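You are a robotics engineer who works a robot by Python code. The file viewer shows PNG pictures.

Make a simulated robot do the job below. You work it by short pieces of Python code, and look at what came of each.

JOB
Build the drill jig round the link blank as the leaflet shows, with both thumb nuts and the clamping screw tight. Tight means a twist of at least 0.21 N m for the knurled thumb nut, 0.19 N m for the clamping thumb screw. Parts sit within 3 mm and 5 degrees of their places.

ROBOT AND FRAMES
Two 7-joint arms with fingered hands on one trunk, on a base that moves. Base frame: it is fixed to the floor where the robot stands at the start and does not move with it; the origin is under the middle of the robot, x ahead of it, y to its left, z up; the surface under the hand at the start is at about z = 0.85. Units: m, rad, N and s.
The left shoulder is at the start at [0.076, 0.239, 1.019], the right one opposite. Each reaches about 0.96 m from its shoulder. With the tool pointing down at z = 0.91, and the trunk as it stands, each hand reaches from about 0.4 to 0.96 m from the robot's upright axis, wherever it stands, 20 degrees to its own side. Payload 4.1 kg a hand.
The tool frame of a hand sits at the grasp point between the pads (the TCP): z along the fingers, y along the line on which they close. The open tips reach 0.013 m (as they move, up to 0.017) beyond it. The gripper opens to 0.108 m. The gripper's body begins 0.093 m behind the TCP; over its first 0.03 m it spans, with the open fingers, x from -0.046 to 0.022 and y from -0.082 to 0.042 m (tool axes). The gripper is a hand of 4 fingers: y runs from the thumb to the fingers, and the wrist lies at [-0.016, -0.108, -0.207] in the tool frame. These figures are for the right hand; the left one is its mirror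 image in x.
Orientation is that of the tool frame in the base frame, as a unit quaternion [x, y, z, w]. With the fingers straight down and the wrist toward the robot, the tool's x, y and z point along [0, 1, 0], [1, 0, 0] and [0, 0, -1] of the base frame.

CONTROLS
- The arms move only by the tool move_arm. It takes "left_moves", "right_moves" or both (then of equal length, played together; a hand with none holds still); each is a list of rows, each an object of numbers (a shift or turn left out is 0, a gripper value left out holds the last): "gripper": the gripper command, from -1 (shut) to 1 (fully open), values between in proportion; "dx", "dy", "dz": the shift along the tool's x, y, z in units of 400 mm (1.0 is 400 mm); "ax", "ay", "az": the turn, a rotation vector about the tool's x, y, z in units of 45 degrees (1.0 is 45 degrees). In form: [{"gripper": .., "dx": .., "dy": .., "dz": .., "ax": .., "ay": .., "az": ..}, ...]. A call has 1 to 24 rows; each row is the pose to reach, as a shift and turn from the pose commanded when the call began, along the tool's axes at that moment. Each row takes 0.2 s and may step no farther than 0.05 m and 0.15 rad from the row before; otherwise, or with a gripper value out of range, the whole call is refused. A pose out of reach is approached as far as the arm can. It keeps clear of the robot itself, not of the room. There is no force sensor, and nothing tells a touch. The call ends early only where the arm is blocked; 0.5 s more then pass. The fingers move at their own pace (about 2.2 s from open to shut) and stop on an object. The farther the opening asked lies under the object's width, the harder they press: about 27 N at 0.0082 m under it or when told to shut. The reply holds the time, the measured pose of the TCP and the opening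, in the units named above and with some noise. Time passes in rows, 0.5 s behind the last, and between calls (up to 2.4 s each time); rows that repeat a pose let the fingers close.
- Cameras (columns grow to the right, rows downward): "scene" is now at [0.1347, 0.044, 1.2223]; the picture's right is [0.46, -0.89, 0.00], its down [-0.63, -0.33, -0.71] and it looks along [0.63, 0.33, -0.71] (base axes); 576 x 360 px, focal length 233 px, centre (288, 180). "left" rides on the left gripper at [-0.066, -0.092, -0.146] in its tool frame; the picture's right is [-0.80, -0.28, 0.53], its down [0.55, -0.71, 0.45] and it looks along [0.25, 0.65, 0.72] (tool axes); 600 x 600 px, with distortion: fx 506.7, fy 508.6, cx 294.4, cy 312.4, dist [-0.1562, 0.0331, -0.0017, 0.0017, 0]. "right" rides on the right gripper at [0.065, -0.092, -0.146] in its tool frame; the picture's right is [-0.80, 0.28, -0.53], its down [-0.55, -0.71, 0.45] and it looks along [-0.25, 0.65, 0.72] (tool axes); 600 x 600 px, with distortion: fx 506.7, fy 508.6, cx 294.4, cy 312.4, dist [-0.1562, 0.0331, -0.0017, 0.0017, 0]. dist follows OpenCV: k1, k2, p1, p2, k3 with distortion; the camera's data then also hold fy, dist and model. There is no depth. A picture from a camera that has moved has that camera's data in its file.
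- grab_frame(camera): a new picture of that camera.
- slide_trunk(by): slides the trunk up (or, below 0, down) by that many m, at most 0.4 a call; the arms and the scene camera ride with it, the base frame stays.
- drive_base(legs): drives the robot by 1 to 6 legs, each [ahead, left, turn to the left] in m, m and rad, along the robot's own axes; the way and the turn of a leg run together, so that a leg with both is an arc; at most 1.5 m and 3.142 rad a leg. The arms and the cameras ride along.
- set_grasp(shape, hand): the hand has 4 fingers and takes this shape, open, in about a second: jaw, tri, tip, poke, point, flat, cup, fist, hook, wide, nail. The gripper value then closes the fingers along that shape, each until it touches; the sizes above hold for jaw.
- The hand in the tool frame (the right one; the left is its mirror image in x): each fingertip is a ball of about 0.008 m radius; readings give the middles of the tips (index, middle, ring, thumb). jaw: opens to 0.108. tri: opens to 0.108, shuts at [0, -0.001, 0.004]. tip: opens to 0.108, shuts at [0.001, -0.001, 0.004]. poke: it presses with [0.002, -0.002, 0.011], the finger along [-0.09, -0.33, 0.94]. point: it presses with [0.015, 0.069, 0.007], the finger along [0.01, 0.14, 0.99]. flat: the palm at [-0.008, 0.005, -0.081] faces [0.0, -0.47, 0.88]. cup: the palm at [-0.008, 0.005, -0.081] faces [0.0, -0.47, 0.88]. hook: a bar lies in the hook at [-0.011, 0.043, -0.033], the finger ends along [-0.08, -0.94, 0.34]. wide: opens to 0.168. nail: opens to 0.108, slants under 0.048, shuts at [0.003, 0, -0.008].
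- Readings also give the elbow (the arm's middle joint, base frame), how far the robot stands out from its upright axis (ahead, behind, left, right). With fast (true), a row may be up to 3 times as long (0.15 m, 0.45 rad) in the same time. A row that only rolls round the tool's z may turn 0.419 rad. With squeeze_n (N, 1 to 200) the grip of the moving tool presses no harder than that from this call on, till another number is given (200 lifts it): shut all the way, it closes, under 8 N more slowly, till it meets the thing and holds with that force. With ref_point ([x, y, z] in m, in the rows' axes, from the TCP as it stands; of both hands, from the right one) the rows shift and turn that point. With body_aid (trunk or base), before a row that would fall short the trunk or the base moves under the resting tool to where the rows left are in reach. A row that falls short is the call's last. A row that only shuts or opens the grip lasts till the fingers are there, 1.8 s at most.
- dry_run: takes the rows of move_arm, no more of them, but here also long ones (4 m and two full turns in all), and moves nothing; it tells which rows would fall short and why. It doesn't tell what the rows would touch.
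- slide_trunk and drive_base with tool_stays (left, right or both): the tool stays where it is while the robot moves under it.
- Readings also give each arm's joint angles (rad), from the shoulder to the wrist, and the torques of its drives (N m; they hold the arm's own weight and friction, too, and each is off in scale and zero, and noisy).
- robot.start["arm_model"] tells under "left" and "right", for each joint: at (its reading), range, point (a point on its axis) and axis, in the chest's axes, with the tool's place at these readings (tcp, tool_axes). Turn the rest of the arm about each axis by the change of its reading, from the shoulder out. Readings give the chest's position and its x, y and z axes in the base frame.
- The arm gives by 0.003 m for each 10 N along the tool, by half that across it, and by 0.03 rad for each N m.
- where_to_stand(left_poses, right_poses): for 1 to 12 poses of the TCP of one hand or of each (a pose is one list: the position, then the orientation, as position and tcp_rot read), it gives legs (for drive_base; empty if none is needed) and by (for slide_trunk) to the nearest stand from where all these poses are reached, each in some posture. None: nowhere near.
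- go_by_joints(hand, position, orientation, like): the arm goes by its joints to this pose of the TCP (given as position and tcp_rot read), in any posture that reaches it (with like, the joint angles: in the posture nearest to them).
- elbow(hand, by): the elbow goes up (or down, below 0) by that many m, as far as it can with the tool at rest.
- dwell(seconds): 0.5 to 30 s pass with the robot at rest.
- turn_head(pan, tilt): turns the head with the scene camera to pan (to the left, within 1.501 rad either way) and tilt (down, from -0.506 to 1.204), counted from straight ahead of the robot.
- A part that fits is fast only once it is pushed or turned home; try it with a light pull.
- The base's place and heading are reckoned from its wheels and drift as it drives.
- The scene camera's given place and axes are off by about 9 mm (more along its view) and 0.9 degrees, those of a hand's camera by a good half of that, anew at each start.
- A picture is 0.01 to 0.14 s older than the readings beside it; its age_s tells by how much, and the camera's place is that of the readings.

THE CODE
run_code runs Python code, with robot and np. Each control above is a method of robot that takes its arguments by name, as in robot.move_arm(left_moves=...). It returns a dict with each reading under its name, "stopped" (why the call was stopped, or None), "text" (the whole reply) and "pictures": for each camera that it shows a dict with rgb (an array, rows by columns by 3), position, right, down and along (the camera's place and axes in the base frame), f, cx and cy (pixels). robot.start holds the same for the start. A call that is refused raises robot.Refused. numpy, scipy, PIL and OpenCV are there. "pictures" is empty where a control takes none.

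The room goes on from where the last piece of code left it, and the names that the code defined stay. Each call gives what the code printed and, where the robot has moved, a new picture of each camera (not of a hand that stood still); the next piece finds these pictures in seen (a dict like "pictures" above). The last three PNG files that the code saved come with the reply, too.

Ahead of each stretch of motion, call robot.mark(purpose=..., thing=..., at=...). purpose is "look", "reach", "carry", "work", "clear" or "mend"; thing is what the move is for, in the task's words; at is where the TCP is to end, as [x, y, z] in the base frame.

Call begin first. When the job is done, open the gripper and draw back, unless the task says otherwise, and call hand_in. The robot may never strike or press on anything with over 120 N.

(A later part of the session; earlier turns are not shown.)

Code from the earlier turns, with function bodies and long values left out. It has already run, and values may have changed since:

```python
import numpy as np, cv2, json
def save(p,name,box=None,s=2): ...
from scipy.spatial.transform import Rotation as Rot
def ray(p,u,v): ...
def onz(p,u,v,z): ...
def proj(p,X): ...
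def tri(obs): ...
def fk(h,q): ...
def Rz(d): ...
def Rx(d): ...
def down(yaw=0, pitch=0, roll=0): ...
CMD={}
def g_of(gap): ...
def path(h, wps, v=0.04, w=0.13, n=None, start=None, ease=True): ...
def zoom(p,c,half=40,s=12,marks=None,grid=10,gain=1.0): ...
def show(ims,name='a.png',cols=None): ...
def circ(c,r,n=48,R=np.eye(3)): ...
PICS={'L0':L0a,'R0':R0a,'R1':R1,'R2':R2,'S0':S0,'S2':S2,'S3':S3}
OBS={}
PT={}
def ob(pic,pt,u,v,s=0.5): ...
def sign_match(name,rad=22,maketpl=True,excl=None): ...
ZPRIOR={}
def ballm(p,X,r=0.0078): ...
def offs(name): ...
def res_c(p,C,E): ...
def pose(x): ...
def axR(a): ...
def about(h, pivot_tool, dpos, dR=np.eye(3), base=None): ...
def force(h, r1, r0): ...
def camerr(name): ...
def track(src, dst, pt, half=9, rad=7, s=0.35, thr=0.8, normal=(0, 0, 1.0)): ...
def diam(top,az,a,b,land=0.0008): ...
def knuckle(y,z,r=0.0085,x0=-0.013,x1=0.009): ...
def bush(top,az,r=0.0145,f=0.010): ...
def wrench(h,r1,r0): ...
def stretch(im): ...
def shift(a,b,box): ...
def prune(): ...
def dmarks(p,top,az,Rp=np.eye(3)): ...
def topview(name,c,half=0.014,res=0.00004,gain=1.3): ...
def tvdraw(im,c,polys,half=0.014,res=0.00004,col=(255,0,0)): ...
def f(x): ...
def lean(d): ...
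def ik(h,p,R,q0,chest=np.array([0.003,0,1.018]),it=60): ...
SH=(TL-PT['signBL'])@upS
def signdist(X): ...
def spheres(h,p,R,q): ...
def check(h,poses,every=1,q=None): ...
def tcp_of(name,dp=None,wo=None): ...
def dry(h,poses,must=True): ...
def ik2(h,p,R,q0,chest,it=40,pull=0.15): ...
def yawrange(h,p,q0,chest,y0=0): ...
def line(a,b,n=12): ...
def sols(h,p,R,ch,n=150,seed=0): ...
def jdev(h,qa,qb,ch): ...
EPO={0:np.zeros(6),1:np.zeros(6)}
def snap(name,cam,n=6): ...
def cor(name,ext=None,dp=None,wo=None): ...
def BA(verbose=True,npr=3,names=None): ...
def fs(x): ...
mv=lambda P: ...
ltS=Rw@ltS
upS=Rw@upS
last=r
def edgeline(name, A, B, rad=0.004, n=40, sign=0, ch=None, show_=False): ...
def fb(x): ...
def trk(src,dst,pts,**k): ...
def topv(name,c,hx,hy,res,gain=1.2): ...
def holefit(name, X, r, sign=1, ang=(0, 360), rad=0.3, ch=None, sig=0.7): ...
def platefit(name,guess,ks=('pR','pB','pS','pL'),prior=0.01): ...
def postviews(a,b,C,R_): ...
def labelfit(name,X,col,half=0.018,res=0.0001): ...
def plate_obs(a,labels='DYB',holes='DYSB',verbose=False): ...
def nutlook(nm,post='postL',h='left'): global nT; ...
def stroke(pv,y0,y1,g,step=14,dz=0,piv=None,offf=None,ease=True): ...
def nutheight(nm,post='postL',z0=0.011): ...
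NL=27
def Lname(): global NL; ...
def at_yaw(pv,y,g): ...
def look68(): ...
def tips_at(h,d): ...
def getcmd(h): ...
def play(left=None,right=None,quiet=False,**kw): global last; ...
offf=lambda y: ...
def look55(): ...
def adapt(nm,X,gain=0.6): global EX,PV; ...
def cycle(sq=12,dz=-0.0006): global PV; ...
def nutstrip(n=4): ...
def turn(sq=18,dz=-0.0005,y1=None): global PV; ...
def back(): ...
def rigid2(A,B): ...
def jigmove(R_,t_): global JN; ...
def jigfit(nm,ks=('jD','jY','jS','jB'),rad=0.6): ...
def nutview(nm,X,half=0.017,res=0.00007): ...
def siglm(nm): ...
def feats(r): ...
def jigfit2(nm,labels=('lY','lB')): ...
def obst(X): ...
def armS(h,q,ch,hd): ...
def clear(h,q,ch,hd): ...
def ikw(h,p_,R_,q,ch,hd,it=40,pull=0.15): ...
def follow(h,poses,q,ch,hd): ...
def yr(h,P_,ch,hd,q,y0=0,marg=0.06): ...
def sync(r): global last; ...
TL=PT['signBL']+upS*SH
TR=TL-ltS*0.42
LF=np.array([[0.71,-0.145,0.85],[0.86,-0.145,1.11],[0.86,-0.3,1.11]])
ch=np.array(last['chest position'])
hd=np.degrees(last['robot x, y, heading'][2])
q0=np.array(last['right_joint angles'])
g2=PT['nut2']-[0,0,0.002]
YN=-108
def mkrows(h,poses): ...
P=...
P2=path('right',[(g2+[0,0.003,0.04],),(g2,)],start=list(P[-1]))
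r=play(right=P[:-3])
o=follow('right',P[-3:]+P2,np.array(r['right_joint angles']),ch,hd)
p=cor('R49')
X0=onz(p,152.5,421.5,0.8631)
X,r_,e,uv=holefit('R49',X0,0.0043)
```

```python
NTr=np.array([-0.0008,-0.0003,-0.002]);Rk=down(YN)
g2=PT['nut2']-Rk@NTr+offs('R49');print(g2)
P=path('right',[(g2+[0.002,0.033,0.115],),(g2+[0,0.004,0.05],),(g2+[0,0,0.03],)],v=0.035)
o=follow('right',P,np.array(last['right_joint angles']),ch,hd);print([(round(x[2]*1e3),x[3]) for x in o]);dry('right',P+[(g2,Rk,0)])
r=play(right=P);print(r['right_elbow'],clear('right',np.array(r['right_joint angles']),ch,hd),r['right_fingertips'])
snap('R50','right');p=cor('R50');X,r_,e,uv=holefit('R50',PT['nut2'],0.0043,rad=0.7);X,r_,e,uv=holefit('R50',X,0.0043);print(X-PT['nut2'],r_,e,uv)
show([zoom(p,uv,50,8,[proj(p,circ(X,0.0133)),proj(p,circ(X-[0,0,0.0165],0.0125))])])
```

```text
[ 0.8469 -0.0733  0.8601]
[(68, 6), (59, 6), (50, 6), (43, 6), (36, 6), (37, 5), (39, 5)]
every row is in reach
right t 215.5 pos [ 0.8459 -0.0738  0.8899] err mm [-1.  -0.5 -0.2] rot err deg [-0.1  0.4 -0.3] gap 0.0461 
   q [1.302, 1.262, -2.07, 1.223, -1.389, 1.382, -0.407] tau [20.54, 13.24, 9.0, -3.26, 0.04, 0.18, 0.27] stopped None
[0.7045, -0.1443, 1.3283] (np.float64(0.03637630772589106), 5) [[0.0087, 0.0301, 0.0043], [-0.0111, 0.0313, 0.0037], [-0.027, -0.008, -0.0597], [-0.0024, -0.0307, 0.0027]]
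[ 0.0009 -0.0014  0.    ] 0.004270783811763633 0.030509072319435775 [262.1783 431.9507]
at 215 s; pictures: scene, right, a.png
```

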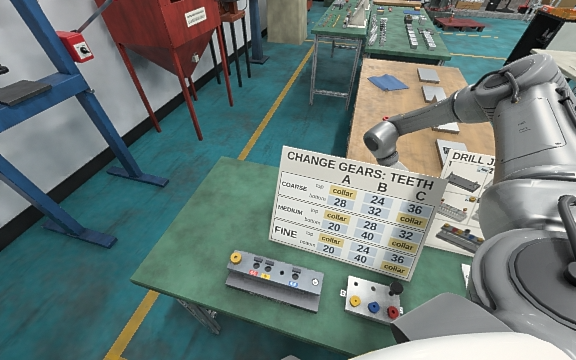

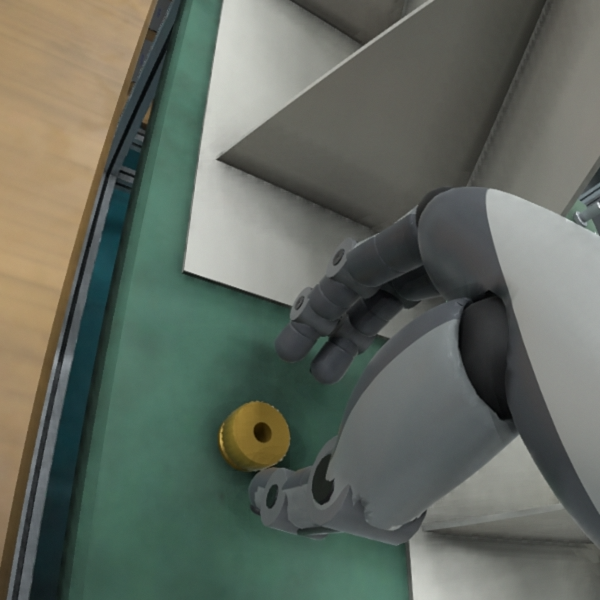

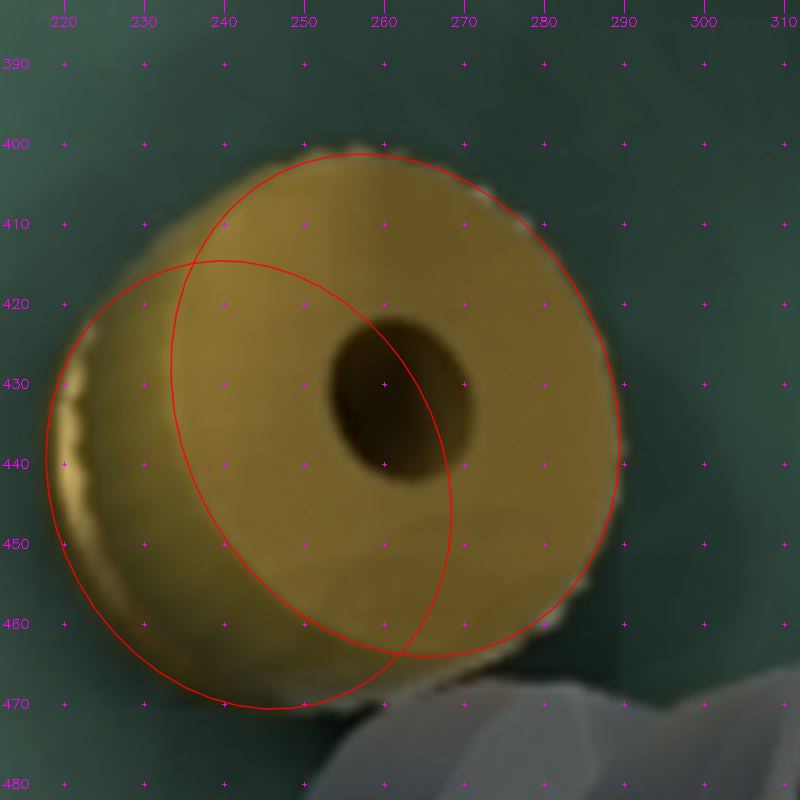

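```python
ob('R50','nut2',*uv,0.4);PT['lfoot']=onz(cor('R49'),116,326,0.849);ob('R49','lfoot',115.8,326,0.5);print(track('R49','R50','lfoot',half=10,rad=9,s=0.5));ZPRIOR['lfoot']=(0.849,0.001)
BA(npr=2,names=['nut2','lfoot']);print(offs('R50'))
g2=PT['nut2']-Rk@NTr+offs('R50');print(g2)
P=[(g2+[0,0,z],Rk,g_of(g_)) for z,g_ in ((0.019,0.043),(0.008,0.04),(0.002,0.037),(0,0.035))]
r0=last
r=play(right=P+[(g2,Rk,-1)]*2,squeeze_n=14);print(wrench('right',r,r0),r['right_fingertips'],clear('right',np.array(r['right_joint angles']),ch,hd))
snap('R51','right');p=cor('R51');t,Rt=tcp_of('R51')
X,r_,e,uv=holefit('R51',t+Rt@NTr,0.0043,rad=0.7);X,r_,e,uv=holefit('R51',X,0.0043);print(Rt.T@(X-t),r_,e,uv,X-PT['nut2'])
M=[ballm(p,t+Rt@x) for x in np.array(r['right_fingertips'])[[0,1,3]]]
show([zoom(p,(300,425),75,6,M+[proj(p,circ(X,0.0133)),proj(p,circ(X-[0,0,0.0165],0.0125))],gain=1.5,grid=0)])
```

```text
(array([-1.5, -3.2]), 0.99)
epoch 2 [ 0.   0.   3.6 -1.1  2.5 -0. ] sd [1.  1.  2.9 1.  1.1 0.7]
S30 14 rms 0.04 dp [-0.   0.1  0.1  0.   0.   0. ] []
R50 2 rms 0.04 dp [-0.6  0.3 -0.1  0.2  0.4 -0. ] []
nut2 [ 0.8467 -0.0683  0.863 ] [0.8 1.2 0.4]
lfoot [ 0.8863 -0.1436  0.849 ] [1.  1.5 0.9]
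[ 0.0009 -0.0034  0.0024]
[ 0.8482 -0.0722  0.8634]
right t 217.6 pos [ 0.8504 -0.072   0.8644] err mm [2.2 0.2 1. ] rot err deg [-0.1  0.  -0.1] gap 0.0258 
   q [1.25, 1.215, -2.059, 1.159, -1.377, 1.351, -0.412] tau [20.73, 13.65, 8.59, -3.32, 0.15, 0.25, 0.2] stopped None
(array([-0.0083,  0.6891, -0.6244]), array([-0.2392, -0.1446,  0.0423])) [[0.0099, 0.0201, 0.0041], [-0.0104, 0.0215, 0.0039], [-0.0272, -0.0055, -0.0692], [-0.0002, -0.0162, 0.0026]] (np.float64(0.0434138109591398), 5)
[-0.0017  0.0029 -0.002 ] 0.004218227381162402 0.023333049054968802 [304.2474 404.8419] [-0.0005 -0.0031  0.0008]
at 218 s; pictures: scene, right, a.png
```

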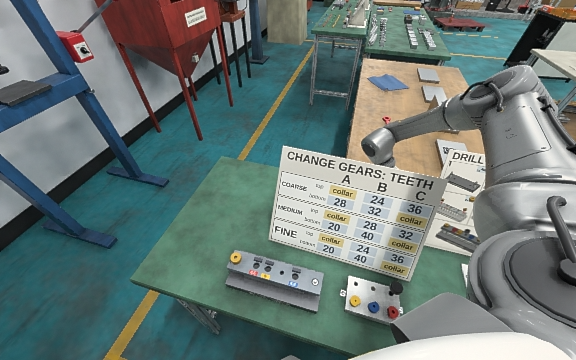

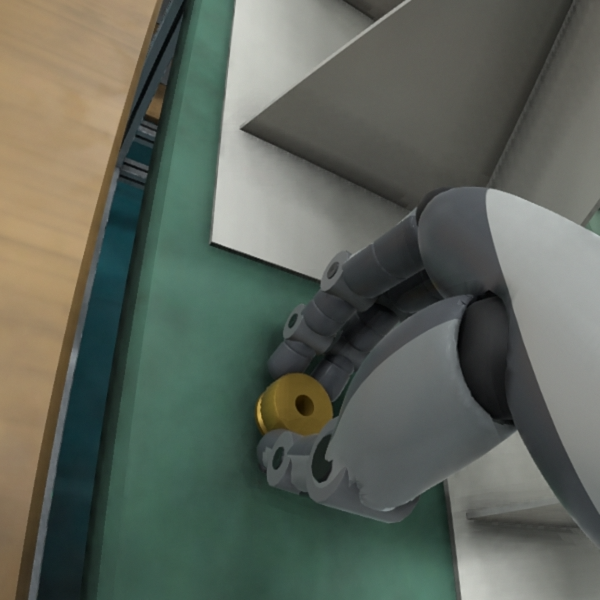

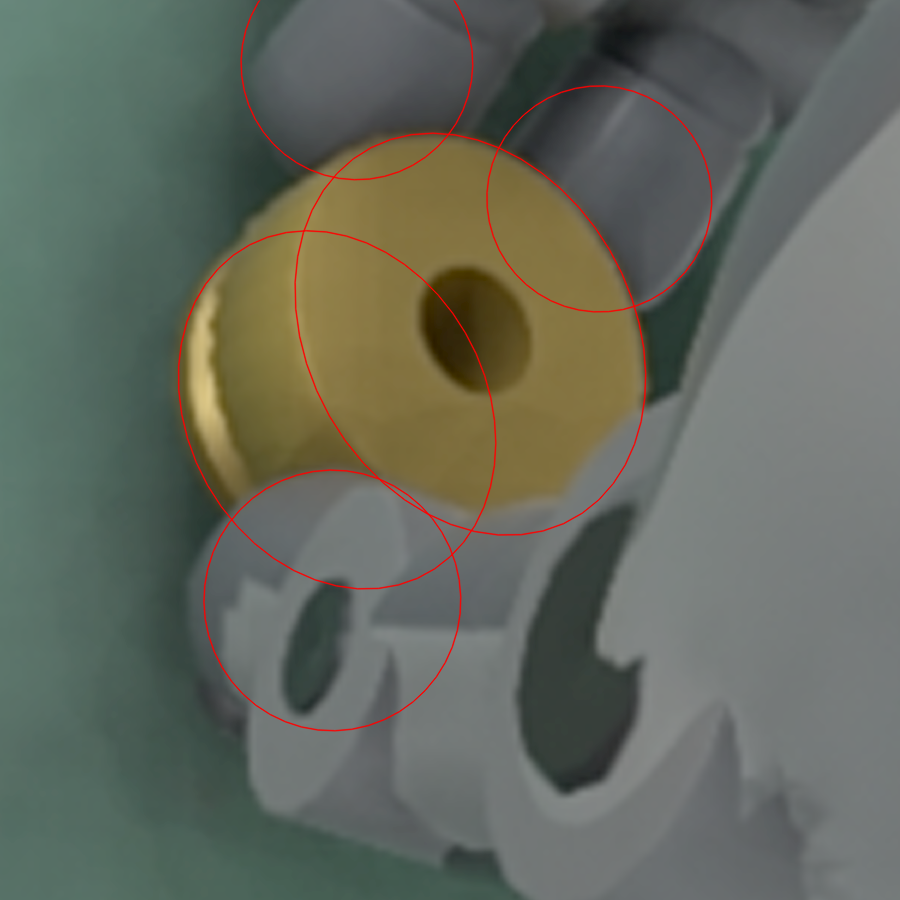

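```python
nTr=Rt.T@(X-t)
P=path('right',[(g2+[0,0.004,0.04],),(g2+[0.002,0.035,0.12],),(g2+[0.002,0.052,0.22],),((0.80,0.02,1.175),down(-95)),((0.68,0.06,1.19),down(-65)),((0.53,0.10,1.11),down(-25))],v=0.042,w=0.14)
o=follow('right',P,np.array(last['right_joint angles']),ch,hd);print(len(P),[(round(x[2]*1e3),x[3]) for x in o],np.round(o[-1][0],2));dry('right',P)
robot.mark(purpose='carry',thing='knurled thumb nut',at=(PT['postR']+[0,0,0.012]).tolist())
r=play(right=P);print(r['right_elbow'],r['right_fingertips'])
```

```text
20 [(42, 5), (38, 6), (41, 6), (49, 6), (55, 6), (63, 6), (76, 6), (99, 6), (102, 8), (93, 8), (78, 9), (67, 9), (67, 8), (71, 8), (76, 8), (83, 8), (94, 8), (106, 8), (115, 8), (117, 8)] [ 1.98  0.98 -1.93  2.51 -1.64  1.61 -0.15]
every row is in reach
right t 222.3 pos [0.5261 0.1037 1.1131] err mm [-3.9  3.7  3.1] rot err deg [ 0.1 -0.1  0.1] gap 0.0248 
   q [2.464, 0.63, -2.499, 2.52, -1.6, 0.974, -0.106] tau [15.27, 4.68, 3.9, -1.55, -0.06, 0.48, 0.36] stopped None
[0.523, 0.0847, 1.6318] [[0.0094, 0.0192, 0.0042], [-0.0101, 0.0203, 0.0032], [-0.0268, -0.0046, -0.0705], [-0.0002, -0.0162, 0.0026]]
at 222 s; pictures: scene, right, left
```

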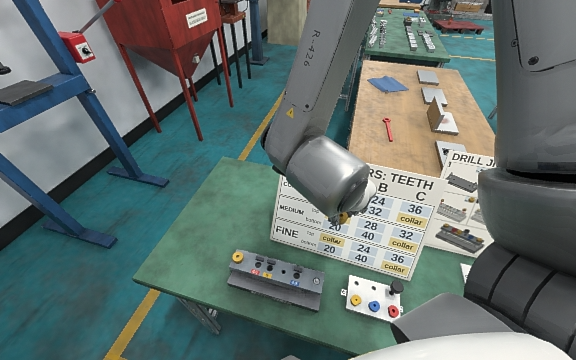

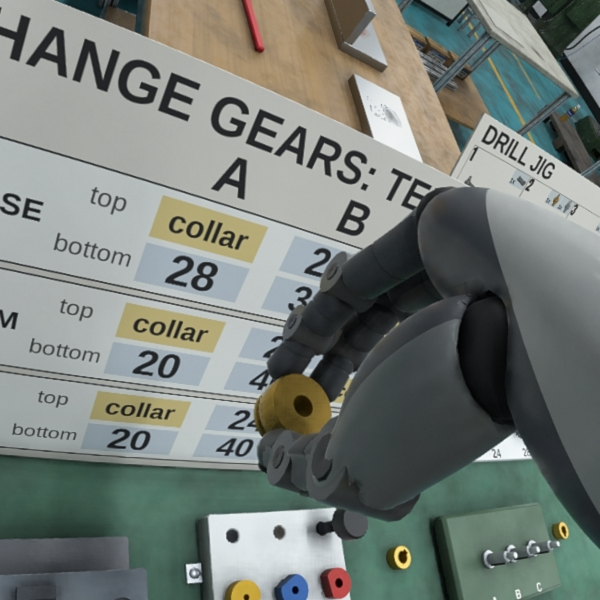

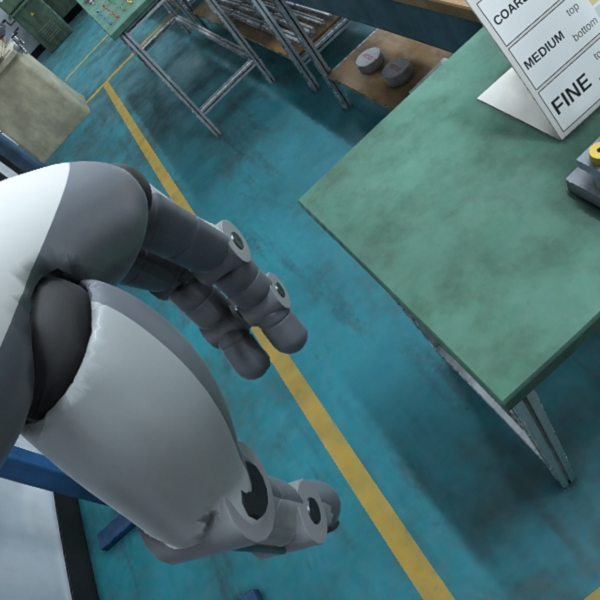

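```python
r=robot.drive_base(legs=[[-0.088,0.075,-0.70]],tool_stays='right');sync(r);print(r['right_elbow'])
r=robot.turn_head(pan=0.0,tilt=0.9);last=r
EPOCH=3;EPO[3]=EPO[2].copy()
ch=np.array(last['chest position']);hd=np.degrees(last['robot x, y, heading'][2])
nm=Lname()
for a,c_ in [(nm,'left'),('R52','right'),('S31','scene')]: snap(a,c_);print(a,sign_match(a))
print(trk('S29','S31',['bY','bB','bR'],half=4,rad=4,thr=0.6,s=0.5))
BA(npr=3,names=[]);print(prune(),offs('R52'))
save(PICS['S31'],'a.png',s=2.5)
```

```text
{'time_s': 229.1, 'stopped': None, 'cut short': None, 'robot x, y, heading': [-0.0021, 0.0946, 0.015], 'chest position': [0.0057, 0.0954, 1.3047], 'right_position': [0.5317, 0.104, 1.1107], 'left_position': [0.48, 0.5236, 1.3098], 'right_joint angles': [2.367, 0.372, -2.22, 1.859, -1.506, 0.92, -0.916]}
[0.3717, -0.0528, 1.5901]
L41 22
R52 12
S31 12
{'bY': (array([-0.5,  0. ]), 0.89), 'bB': (array([-0.2,  0.2]), 0.95), 'bR': (array([-0.2,  0. ]), 0.93)}
epoch 3 [ 0.  -0.3  0.7 -1.2  0.7  0.8] sd [0.9 1.  2.3 0.7 0.7 0.6]
L41 17 rms 5.14 dp [-0.6 -0.3  0.  -0.1  0.2  0. ] [('sgA0', [-0.0, -5.1]), ('sgB1', [-4.0, 7.1]), ('sgB2', [-9.7, 18.6]), ('sgB3', [-8.7, 17.0])]
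R52 11 rms 2.52 dp [ 0.3  0.6 -0.2  0.5 -0.  -0.4] [('sgA0', [11.8, 0.0])]
S31 15 rms 0.41 dp [ 0.  -0.3  0.4  0.   0.   0.2] [('sgB2', [0.3, 1.5]), ('sgB3', [0.3, 1.4])]
[('L41', 'sgA0'), ('L41', 'sgB1'), ('L41', 'sgB2'), ('L41', 'sgB3'), ('L41', 'sgH1'), ('R52', 'sgA0'), ('R52', 'sgbot1')] [ 0.0008 -0.0023  0.0019]
at 230 s; pictures: scene, right, left, a.png
```

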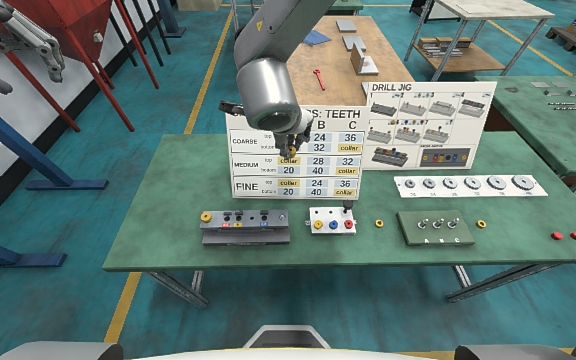

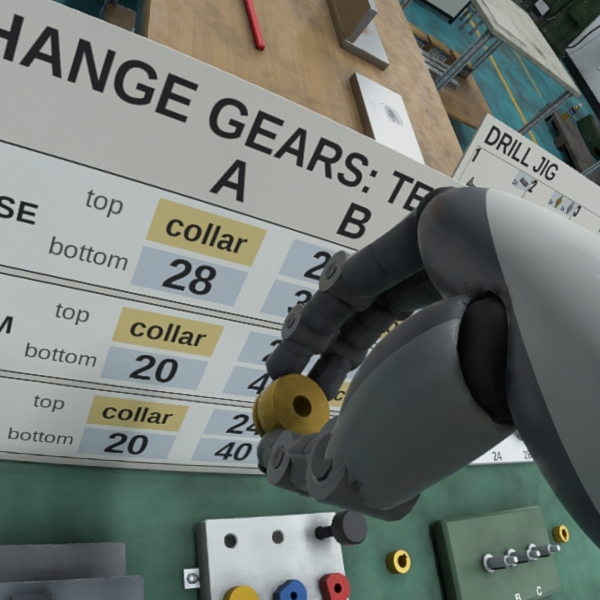

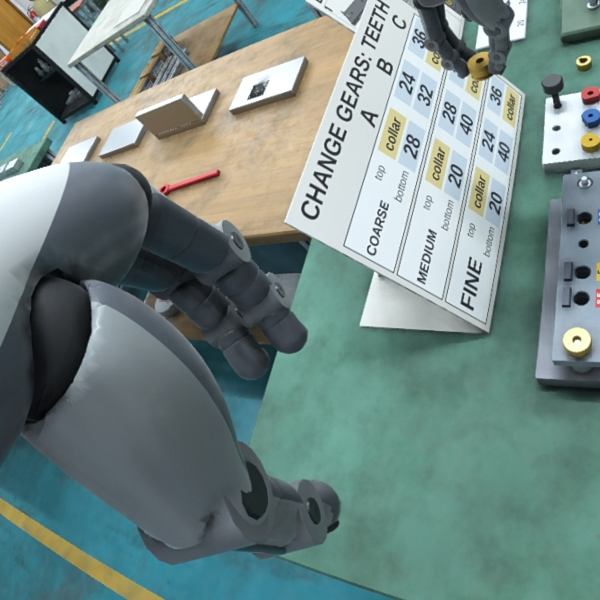

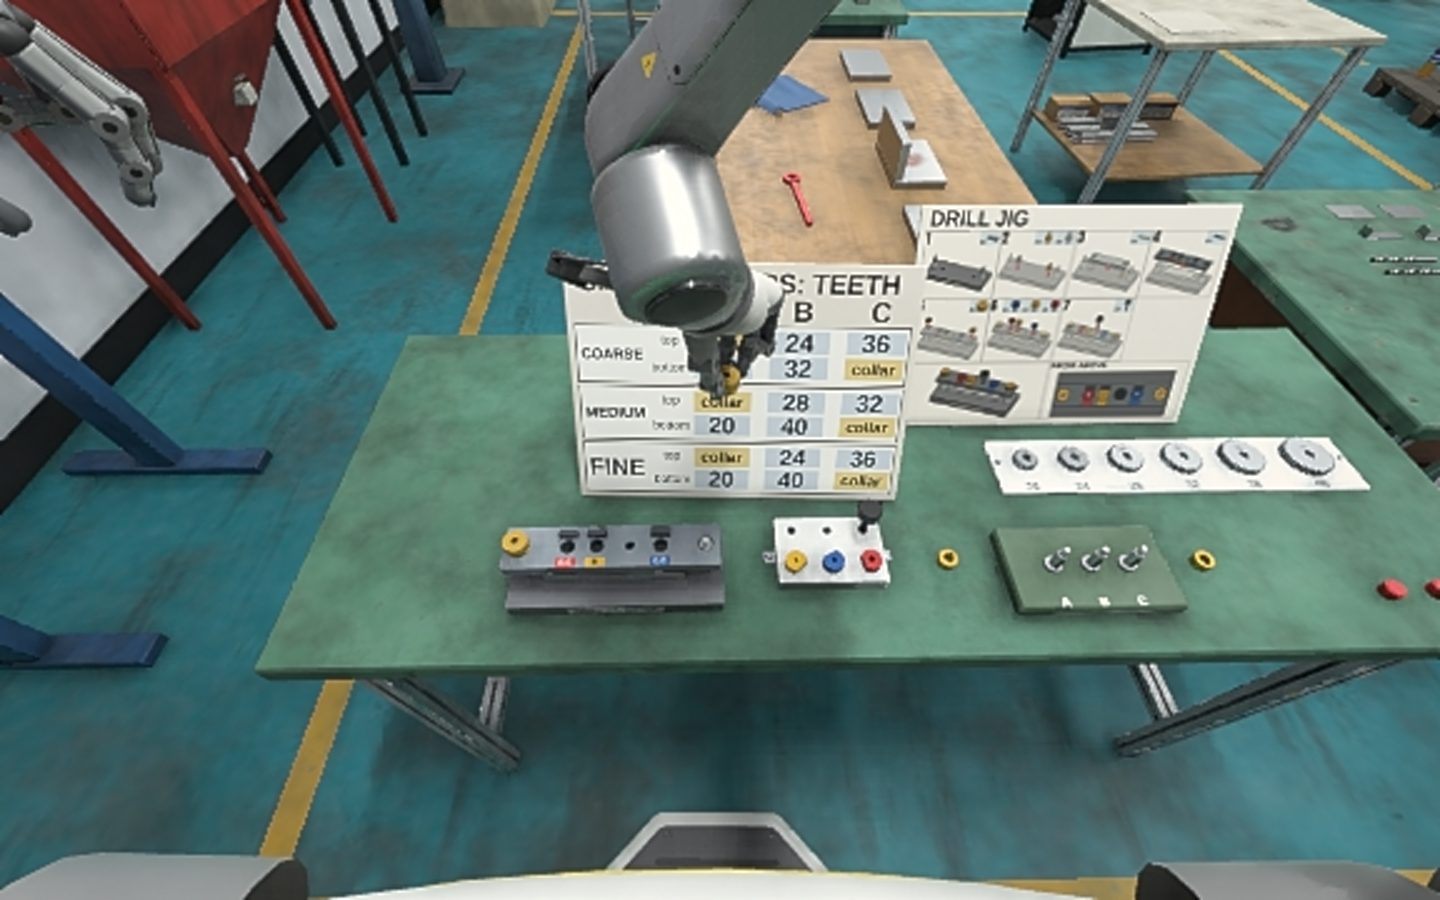

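```python
BA(verbose=False);print(plate_obs('L41',labels='',holes='DYSB'));BA(verbose=False)
oR=np.array([0.0015,0.0,0.0015]);Rk=down(45)
hov=PT['postR']+[0,0,0.022]-Rk@nTr+oR;print(hov)
P=path('right',[(hov+[0.02,-0.004,0.06],down(25)),(hov+[0,0,0.015],Rk),(hov,)],v=0.04,w=0.14)
print(len(P));dry('right',P)
pv=hov+Rk@nTr-[0,0,0.012]
for yy in (range(45,-400,-25),range(45,200,10)):
    Q=[P[i] for i in (len(P)//3,2*len(P)//3,-1)]+[(pv-down(y)@nTr,down(y),-1) for y in yy]
    print(list(yy),robot.dry_run(right_moves=mkrows('right',Q))['text'].split('\n')[0])
```

```text
['jY', 'jS', 'jB']
[0.4498 0.1192 0.953 ]
11
every row is in reach
[45, 20, -5, -30, -55, -80, -105, -130, -155, -180, -205, -230, -255, -280, -305, -330, -355, -380] every row is in reach
[45, 55, 65, 75, 85, 95, 105, 115, 125, 135, 145, 155, 165, 175, 185, 195] right hand would fall short: row 18, 19 (row 18: the arm would meet the robot's body; short by 0.0 m and 0.105 rad; another posture of the arm reaches the last pose; with body_aid the robot looks for a place from which the rows are in reach)
at 230 s; pictures: scene
```

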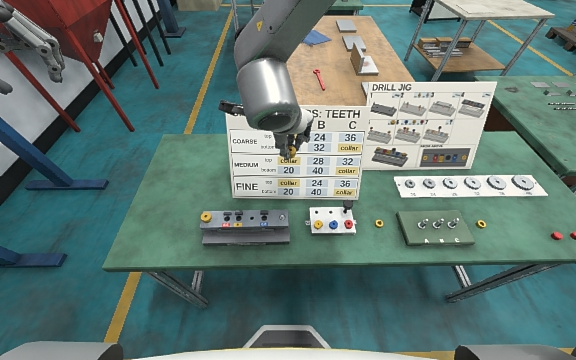

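```python
r=play(right=P);print(r['right_elbow'])
NR=53
def Rname():
    global NR
    NR+=1;return 'R%d'%(NR-1)
def rlook(labels='DYB',holes='DYSB',left=False,verbose=True):
    nm=Rname();snap(nm,'right');n=sign_match(nm,maketpl=False);g_=plate_obs(nm,labels,holes)
    if left:
        ln=Lname();snap(ln,'left');sign_match(ln,maketpl=False)
        for k in ['sgA0','sgB1','sgB2','sgB3','sgH1']: OBS.pop((ln,k),None)
        plate_obs(ln,'',holes)
    BA(verbose=False)
    if prune(): BA(verbose=False)
    e=np.array([proj(cor(nm),PT[b]).ravel()-o[:2] for (a,b),o in OBS.items() if a==nm and b in PT])
    if verbose: print(nm,n,g_,'rms',np.round(np.sqrt((e**2).mean()),2) if len(e) else None,'offs',np.round(offs(nm)*1e3,1))
    return nm
nm=rlook(left=True)
t,Rt=tcp_of(nm);X,r_,e,uv=holefit(nm,t+Rt@nTr,0.0043);print(uv,r_,'nut-post',np.round((X-PT['postR'])*1e3,1),np.round(Rt.T@(X-t)*1e3,1))
p=cor(nm);pl=cor('L%d'%(NL-1))
show([zoom(p,(285,425),60,7,[proj(p,circ(X,0.0042)),proj(p,circ(X-[0,0,0.0165],0.0125)),(proj(p,circ(PT['postR'],0.003)),(0,255,0)),(proj(p,circ(PT['postR']-[0,0,0.01],0.009)),(0,255,0))],gain=1.3,grid=0),
 zoom(pl,proj(pl,PT['postR']).ravel(),30,14,[proj(pl,circ(X,0.0133)),proj(pl,circ(X-[0,0,0.0165],0.0125)),(proj(pl,circ(PT['postR']-[0,0,0.01],0.009)),(0,255,0))],gain=1.3,grid=0)])
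```

```text
right t 233.8 pos [0.4501 0.118  0.9526] err mm [ 0.3 -1.2 -0.4] rot err deg [ 0.   0.  -0.4] gap 0.024 
   q [1.925, 0.431, -2.119, 2.168, -2.688, 0.759, -1.098] tau [20.95, 9.85, 9.97, -1.17, -0.34, -0.08, 0.29] stopped None
[0.4628, -0.1185, 1.4541]
R53 1 ['lD', 'lY', 'lB', 'jD', 'jY', 'jS', 'jB'] rms 0.08 offs [2.5 0.4 2.2]
[302.007  405.4541] 0.004182397101150852 nut-post [-2.1 -0.4 21.2] [-0.9  2.2 -2. ]
at 234 s; pictures: scene, right, a.png
```

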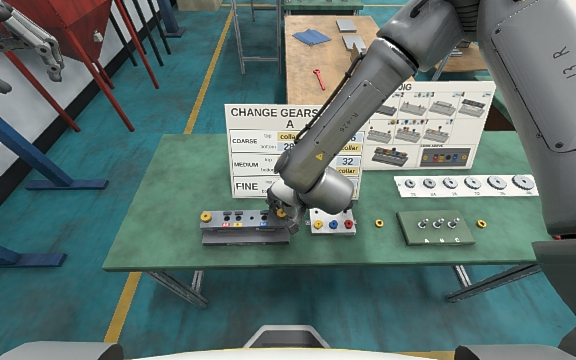

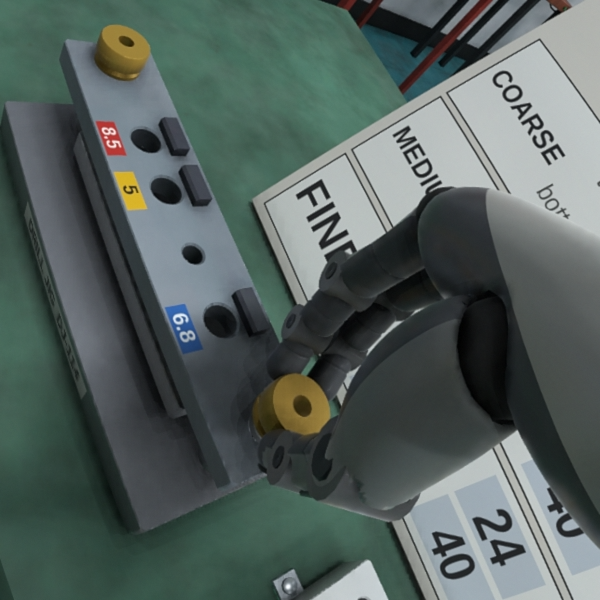

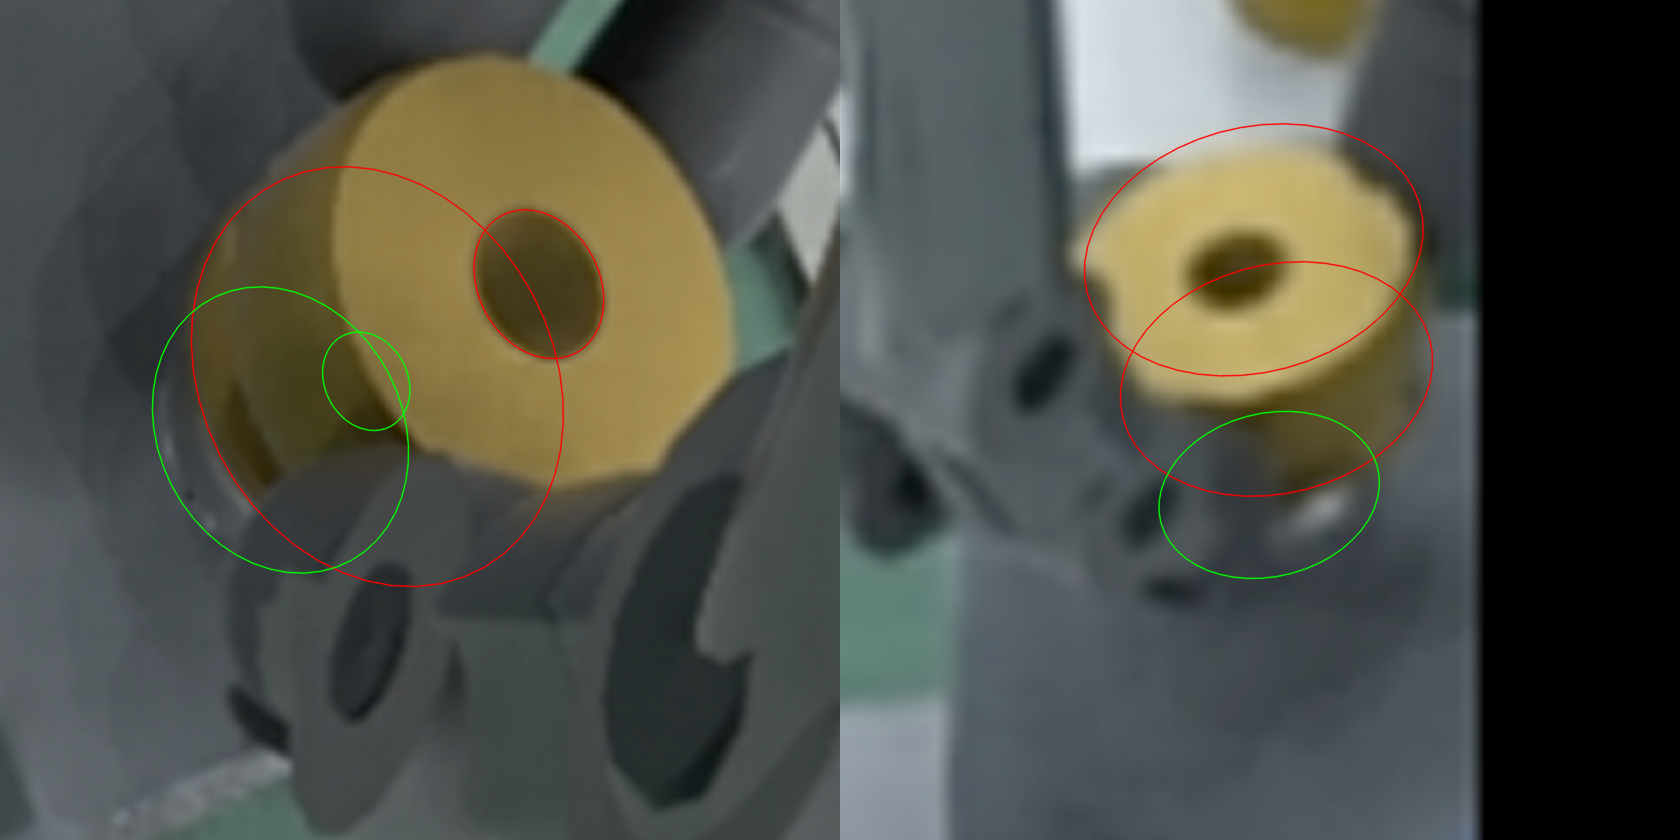

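```python
ks=['jD','jY','jS','jB','lD','lY','lB'];R_,t_=rigid2([PT['J1_'+k] for k in ks],[PT[k] for k in ks]);print(R_@PT['J1_postR']+t_,PT['postR'],np.round((np.array([PT['J1_'+k] for k in ks])@R_.T+t_-[PT[k] for k in ks])*1e3,1).tolist())
OBS[('R38','postR')]=OBS[('R38','J1_postR')]
for a in ['R46','R47']: print(track('R38',a,'postR',half=6,rad=6,thr=0.7))
OBS.pop(('R38','postR'))
Y,r_,e,uv2=holefit('L42',X+[0.001,0.001,-0.001],0.0043,rad=0.6);print(uv2,r_,e)
ob('L42','n2a',*uv2,0.4);ob('R53','n2a',*uv,0.4)
for a in ['R53','L41','L42','L40']:
    Y,r_,e,u_=holefit(a,PT['postL']+[0,0,0.0068],0.0043,rad=0.5);print(a,np.round((Y-PT['postL'])*1e3,1),r_,e);ob(a,'nutL',*u_,0.4)
p=cor('L41');show([zoom(cor(a),proj(cor(a),PT['postR']).ravel(),20,12,[proj(cor(a),circ(PT['postR'],0.003))]) for a in ['L40','L41','R47']])
BA(npr=3,names=['n2a','postR','nutL','postL','jB','jD']);t,Rt=tcp_of('R53');print(np.round((PT['n2a']-PT['postR'])*1e3,1),Rt.T@(PT['n2a']-t))
```

```text
[0.4517 0.12   0.9315] [0.4516 0.1202 0.9315] [[-0.0, -0.2, -0.0], [0.0, 0.1, -0.0], [-0.1, 0.0, -0.0], [0.0, 0.2, -0.0], [0.0, -0.1, 0.1], [0.0, -0.0, 0.0], [-0.0, 0.1, -0.0]]
(array([-1.2, -2.8]), 0.97)
(array([-1.5, -2.8]), 0.97)
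[582.3212 167.2905] 0.003842825521431595 0.07887355951646412
R53 [-0.1  0.   6.8] 0.00421700781256238 0.0422945296463524
L41 [-0.3  0.5  6.8] 0.004255705477249098 0.08944838473082858
L42 [-0.4  0.6  6.8] 0.004312159263632445 0.08825933665955205
L40 [-0.1  0.4  6.8] 0.004118045496319896 0.0030693810345295246
epoch 3 [-0.2 -0.2  0.1 -1.2  0.7  0.5] sd [0.8 0.9 1.4 0.5 0.5 0.5]
S31 15 rms 0.11 dp [ 0.3 -0.5 -0.  -0.1 -0.1  0.1] []
R53 10 rms 0.08 dp [-0.3 -0.8 -0.2 -0.3  0.3 -0. ] []
L42 19 rms 0.08 dp [-0.4 -0.5  0.2 -0.1  0.1  0.1] []
n2a [0.4511 0.1201 0.9507] [0.5 0.4 0.5]
postR [0.452  0.12   0.9315] [0.4 0.5 0.3]
nutL [0.4406 0.3299 0.9384] [0.4 0.5 0.3]
jB [0.4487 0.1707 0.9217] [0.4 0.4 0.3]
jD [0.4432 0.2748 0.9218] [0.4 0.5 0.2]
[-0.9  0.1 19.2] [-0.0018  0.0036  0.0001]
at 234 s; pictures: a.png
```

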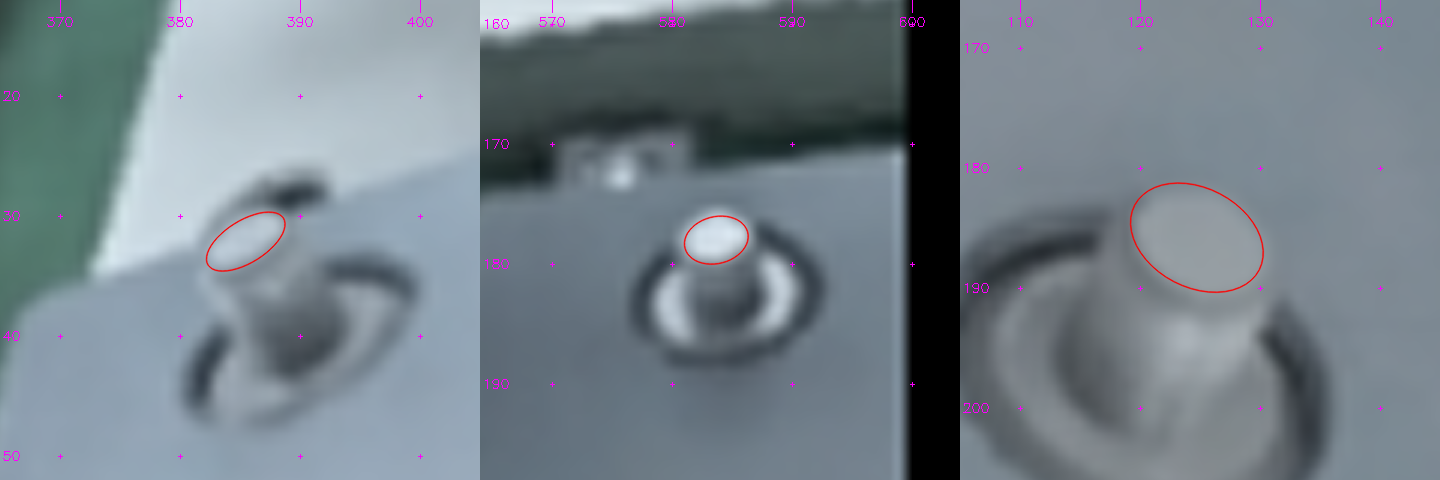

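```python
nTr=Rt.T@(PT['n2a']-t);A=CMD['right'];B=A[0]+[0.0009,0.0001,0];r0=last
r=play(right=[(B-[0,0,z],A[1],-1) for z in (0.0005,0.0018,0.0032,0.0046,0.006)]);print(wrench('right',r,r0))
def nutR(nm,z0=0.012,post='postR'):
    p=cor(nm);t,Rt=tcp_of(nm);X=PT[post]+[0,0,z0]
    for i in range(2):
        Y,r_,e,uv=holefit(nm,X,0.0043,rad=0.45 if i==0 else 0.25);o,d=ray(p,*uv);s_=((PT[post]-o)[:2]@d[:2])/(d[:2]@d[:2]);X=o+d*s_
    print(nm,'px',np.round(uv,1),'r',round(r_*1e3,2),round(e,2),'nut-post',np.round((X-PT[post])*1e3,1),'in tool',np.round(Rt.T@(X-t)*1e3,1));return X
nm=rlook();X=nutR(nm,0.013);t,Rt=tcp_of(nm);print((t+Rt@nTr-PT['postR'])*1e3)
p=cor(nm);show([zoom(p,(285,425),60,7,[proj(p,circ(X,0.0042)),proj(p,circ(X-[0,0,0.0165],0.0125)),(proj(p,circ(PT['postR']-[0,0,0.01],0.009)),(0,255,0))],gain=1.3,grid=0)])
```

```text
right t 235.3 pos [0.4501 0.1188 0.9468] err mm [-0.6 -0.5 -0.2] rot err deg [ 0.   0.  -0.3] gap 0.0242 
   q [1.838, 0.487, -2.049, 2.147, -2.637, 0.784, -1.248] tau [22.49, 8.65, 10.47, -1.17, -0.24, -0.33, 0.27] stopped None
(array([ 0.0255, -2.4492, -1.9998]), array([ 0.6754, -0.3333,  0.021 ]))
R54 1 ['lD', 'lY', 'lB', 'jD', 'jY', 'jS', 'jB'] rms 0.08 offs [2.5 0.1 2.6]
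R54 px [302.2 405.9] r 4.28 0.07 nut-post [-0.   0.3 12.9] in tool [-1.9  3.4 -0.1]
[ 0.0371  0.497  12.7831]
at 235 s; pictures: scene, right, a.png
```

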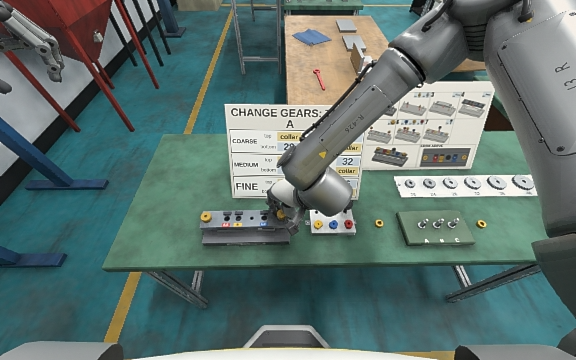

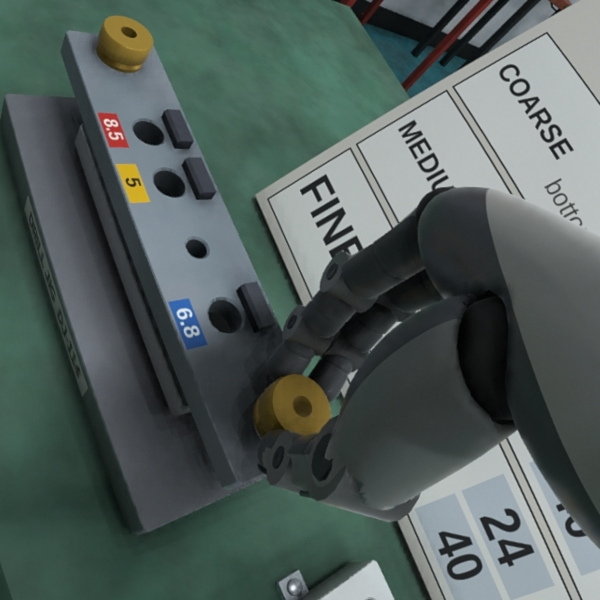

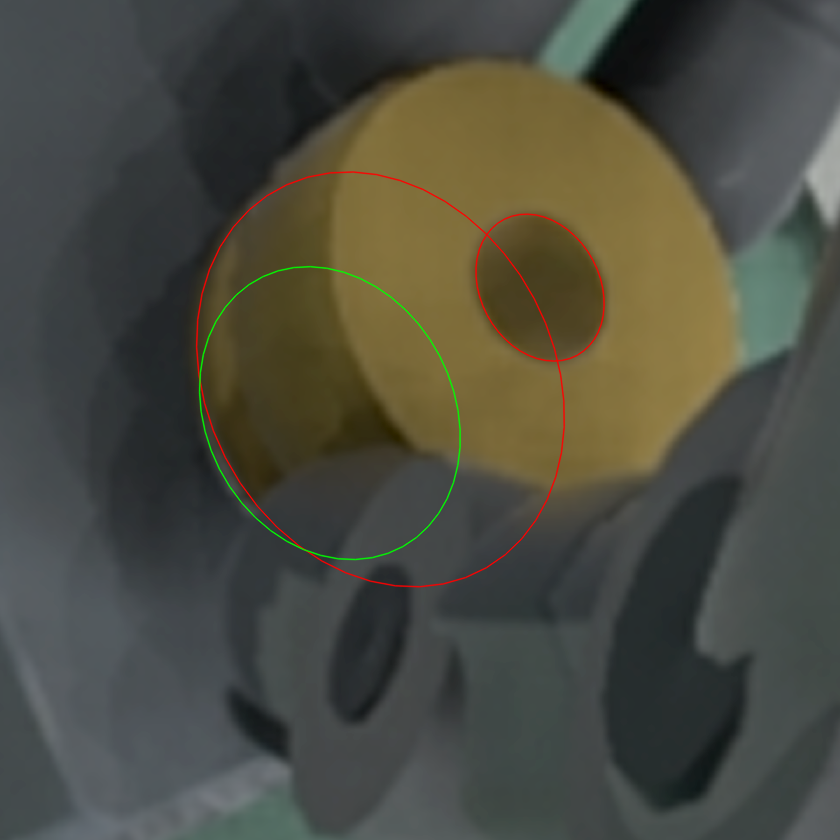

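```python
A=CMD['right'];nTr=np.array([-0.0018,0.0034,-0.0001]);PV=A[0]+A[1]@nTr+[0,-0.0003,-0.0022]
OFY=[-340,45,160];OFV=np.zeros((3,3))
def offR(y): return np.array([np.interp(y,OFY,OFV[:,i]) for i in range(3)])
def atR(pv,y,g): R_=down(y);return (pv-R_@nTr+offR(y),R_,g)
def strokeR(pv,y0,y1,g,step=15,dz=0): return stroke(pv,y0,y1,g,step=step,dz=dz,piv=nTr,offf=offR)
robot.mark(purpose='work',thing='knurled thumb nut',at=PV.tolist())
P=[atR(PV+[0,0,0.001],45,-1),atR(PV,45,-1)]+strokeR(PV,45,-75,-1,dz=-0.0004)
dry('right',P)
r=play(right=P);PV=PV+[0,0,-0.0004];print(r['right_elbow'],r['right_fingertips'])
def intool(nm):
    t,Rt=tcp_of(nm);X,r_,e,uv=holefit(nm,t+Rt@nTr,0.0043,rad=0.7);X,r_,e,uv=holefit(nm,X,0.0043);print('  px',np.round(uv,1),'in tool',np.round(Rt.T@(X-t)*1e3,1),'world dev',np.round((X-t-Rt@nTr)*1e3,1),'r',round(r_*1e3,2),round(e,2))
nm=rlook();intool(nm)
```

```text
every row is in reach
right t 238.1 pos [0.4547 0.1218 0.9434] err mm [-0.6 -2.1 -1. ] rot err deg [-0.1 -0.1 -0.2] gap 0.025 
   q [1.578, 0.201, -1.73, 1.564, -1.684, 1.754, -0.129] tau [23.59, 9.19, 12.61, -1.53, -0.18, -0.01, 0.4] stopped None
[0.4724, -0.068, 1.3057] [[0.009, 0.0194, 0.0042], [-0.0093, 0.0198, 0.0029], [-0.0268, -0.0046, -0.0705], [0.0001, -0.0167, 0.0022]]
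R55 6 ['lB', 'jB'] rms 0.08 offs [2.5 0.8 2.2]
  px [303.1 406.8] in tool [-2.3  3.3 -0.1] world dev [-0.5  0.   0. ] r 4.25 0.07
at 238 s; pictures: scene, right
```

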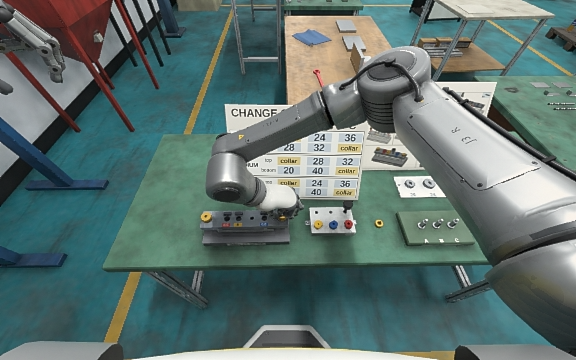

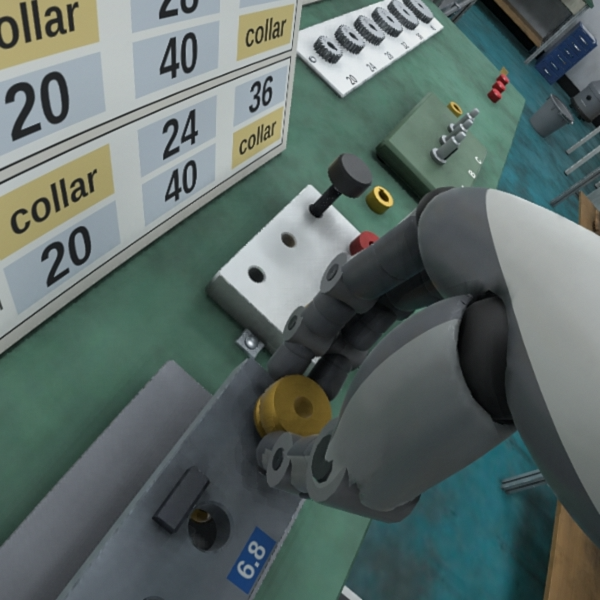

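```python
X=nutR(nm,0.011)
P=strokeR(PV,-75,-315,-1,dz=-0.0008)
o=follow('right',P,np.array(last['right_joint angles']),ch,hd)
for (q,e,c_,i_) in o[::2]: print(np.round(q,2),round(e*1e3,1),round(c_*1e3),i_,np.round(Rz(hd)@fk('right',q)[2][3]+ch,2))
dry('right',P)
```

```text
R55 px [303.1 406.8] r 4.22 0.09 nut-post [-0.3  0.1 11.9] in tool [-1.8  2.6 -1.2]
[ 1.6   0.18 -1.77  1.49 -1.58  1.72 -0.07] 0.1 120 8 [ 0.47 -0.06  1.31]
[ 1.57  0.2  -1.79  1.33 -1.32  1.69  0.22] 0.0 92 0 [ 0.47 -0.07  1.3 ]
[ 1.52  0.27 -1.78  1.27 -1.1   1.61  0.54] 0.0 77 0 [ 0.48 -0.1   1.29]
[ 1.45  0.38 -1.74  1.3  -0.97  1.45  0.91] 0.0 78 2 [ 0.48 -0.15  1.27]
[ 1.37  0.52 -1.69  1.43 -0.92  1.18  1.3 ] 0.0 78 2 [ 0.47 -0.21  1.26]
[ 1.33  0.66 -1.68  1.61 -0.98  0.84  1.75] 0.0 103 2 [ 0.46 -0.26  1.27]
[ 1.45  0.74 -1.86  1.79 -1.19  0.4   2.42] 0.1 122 9 [ 0.46 -0.28  1.31]
[ 1.86  0.51 -2.48  2.04 -0.52 -0.41  2.46] 0.2 112 6 [ 0.47 -0.17  1.43]
[ 1.7   0.58 -2.29  2.25  0.07 -0.83  2.09] 0.2 104 6 [ 0.47 -0.2   1.38]
every row is in reach
at 238 s; pictures: scene
```

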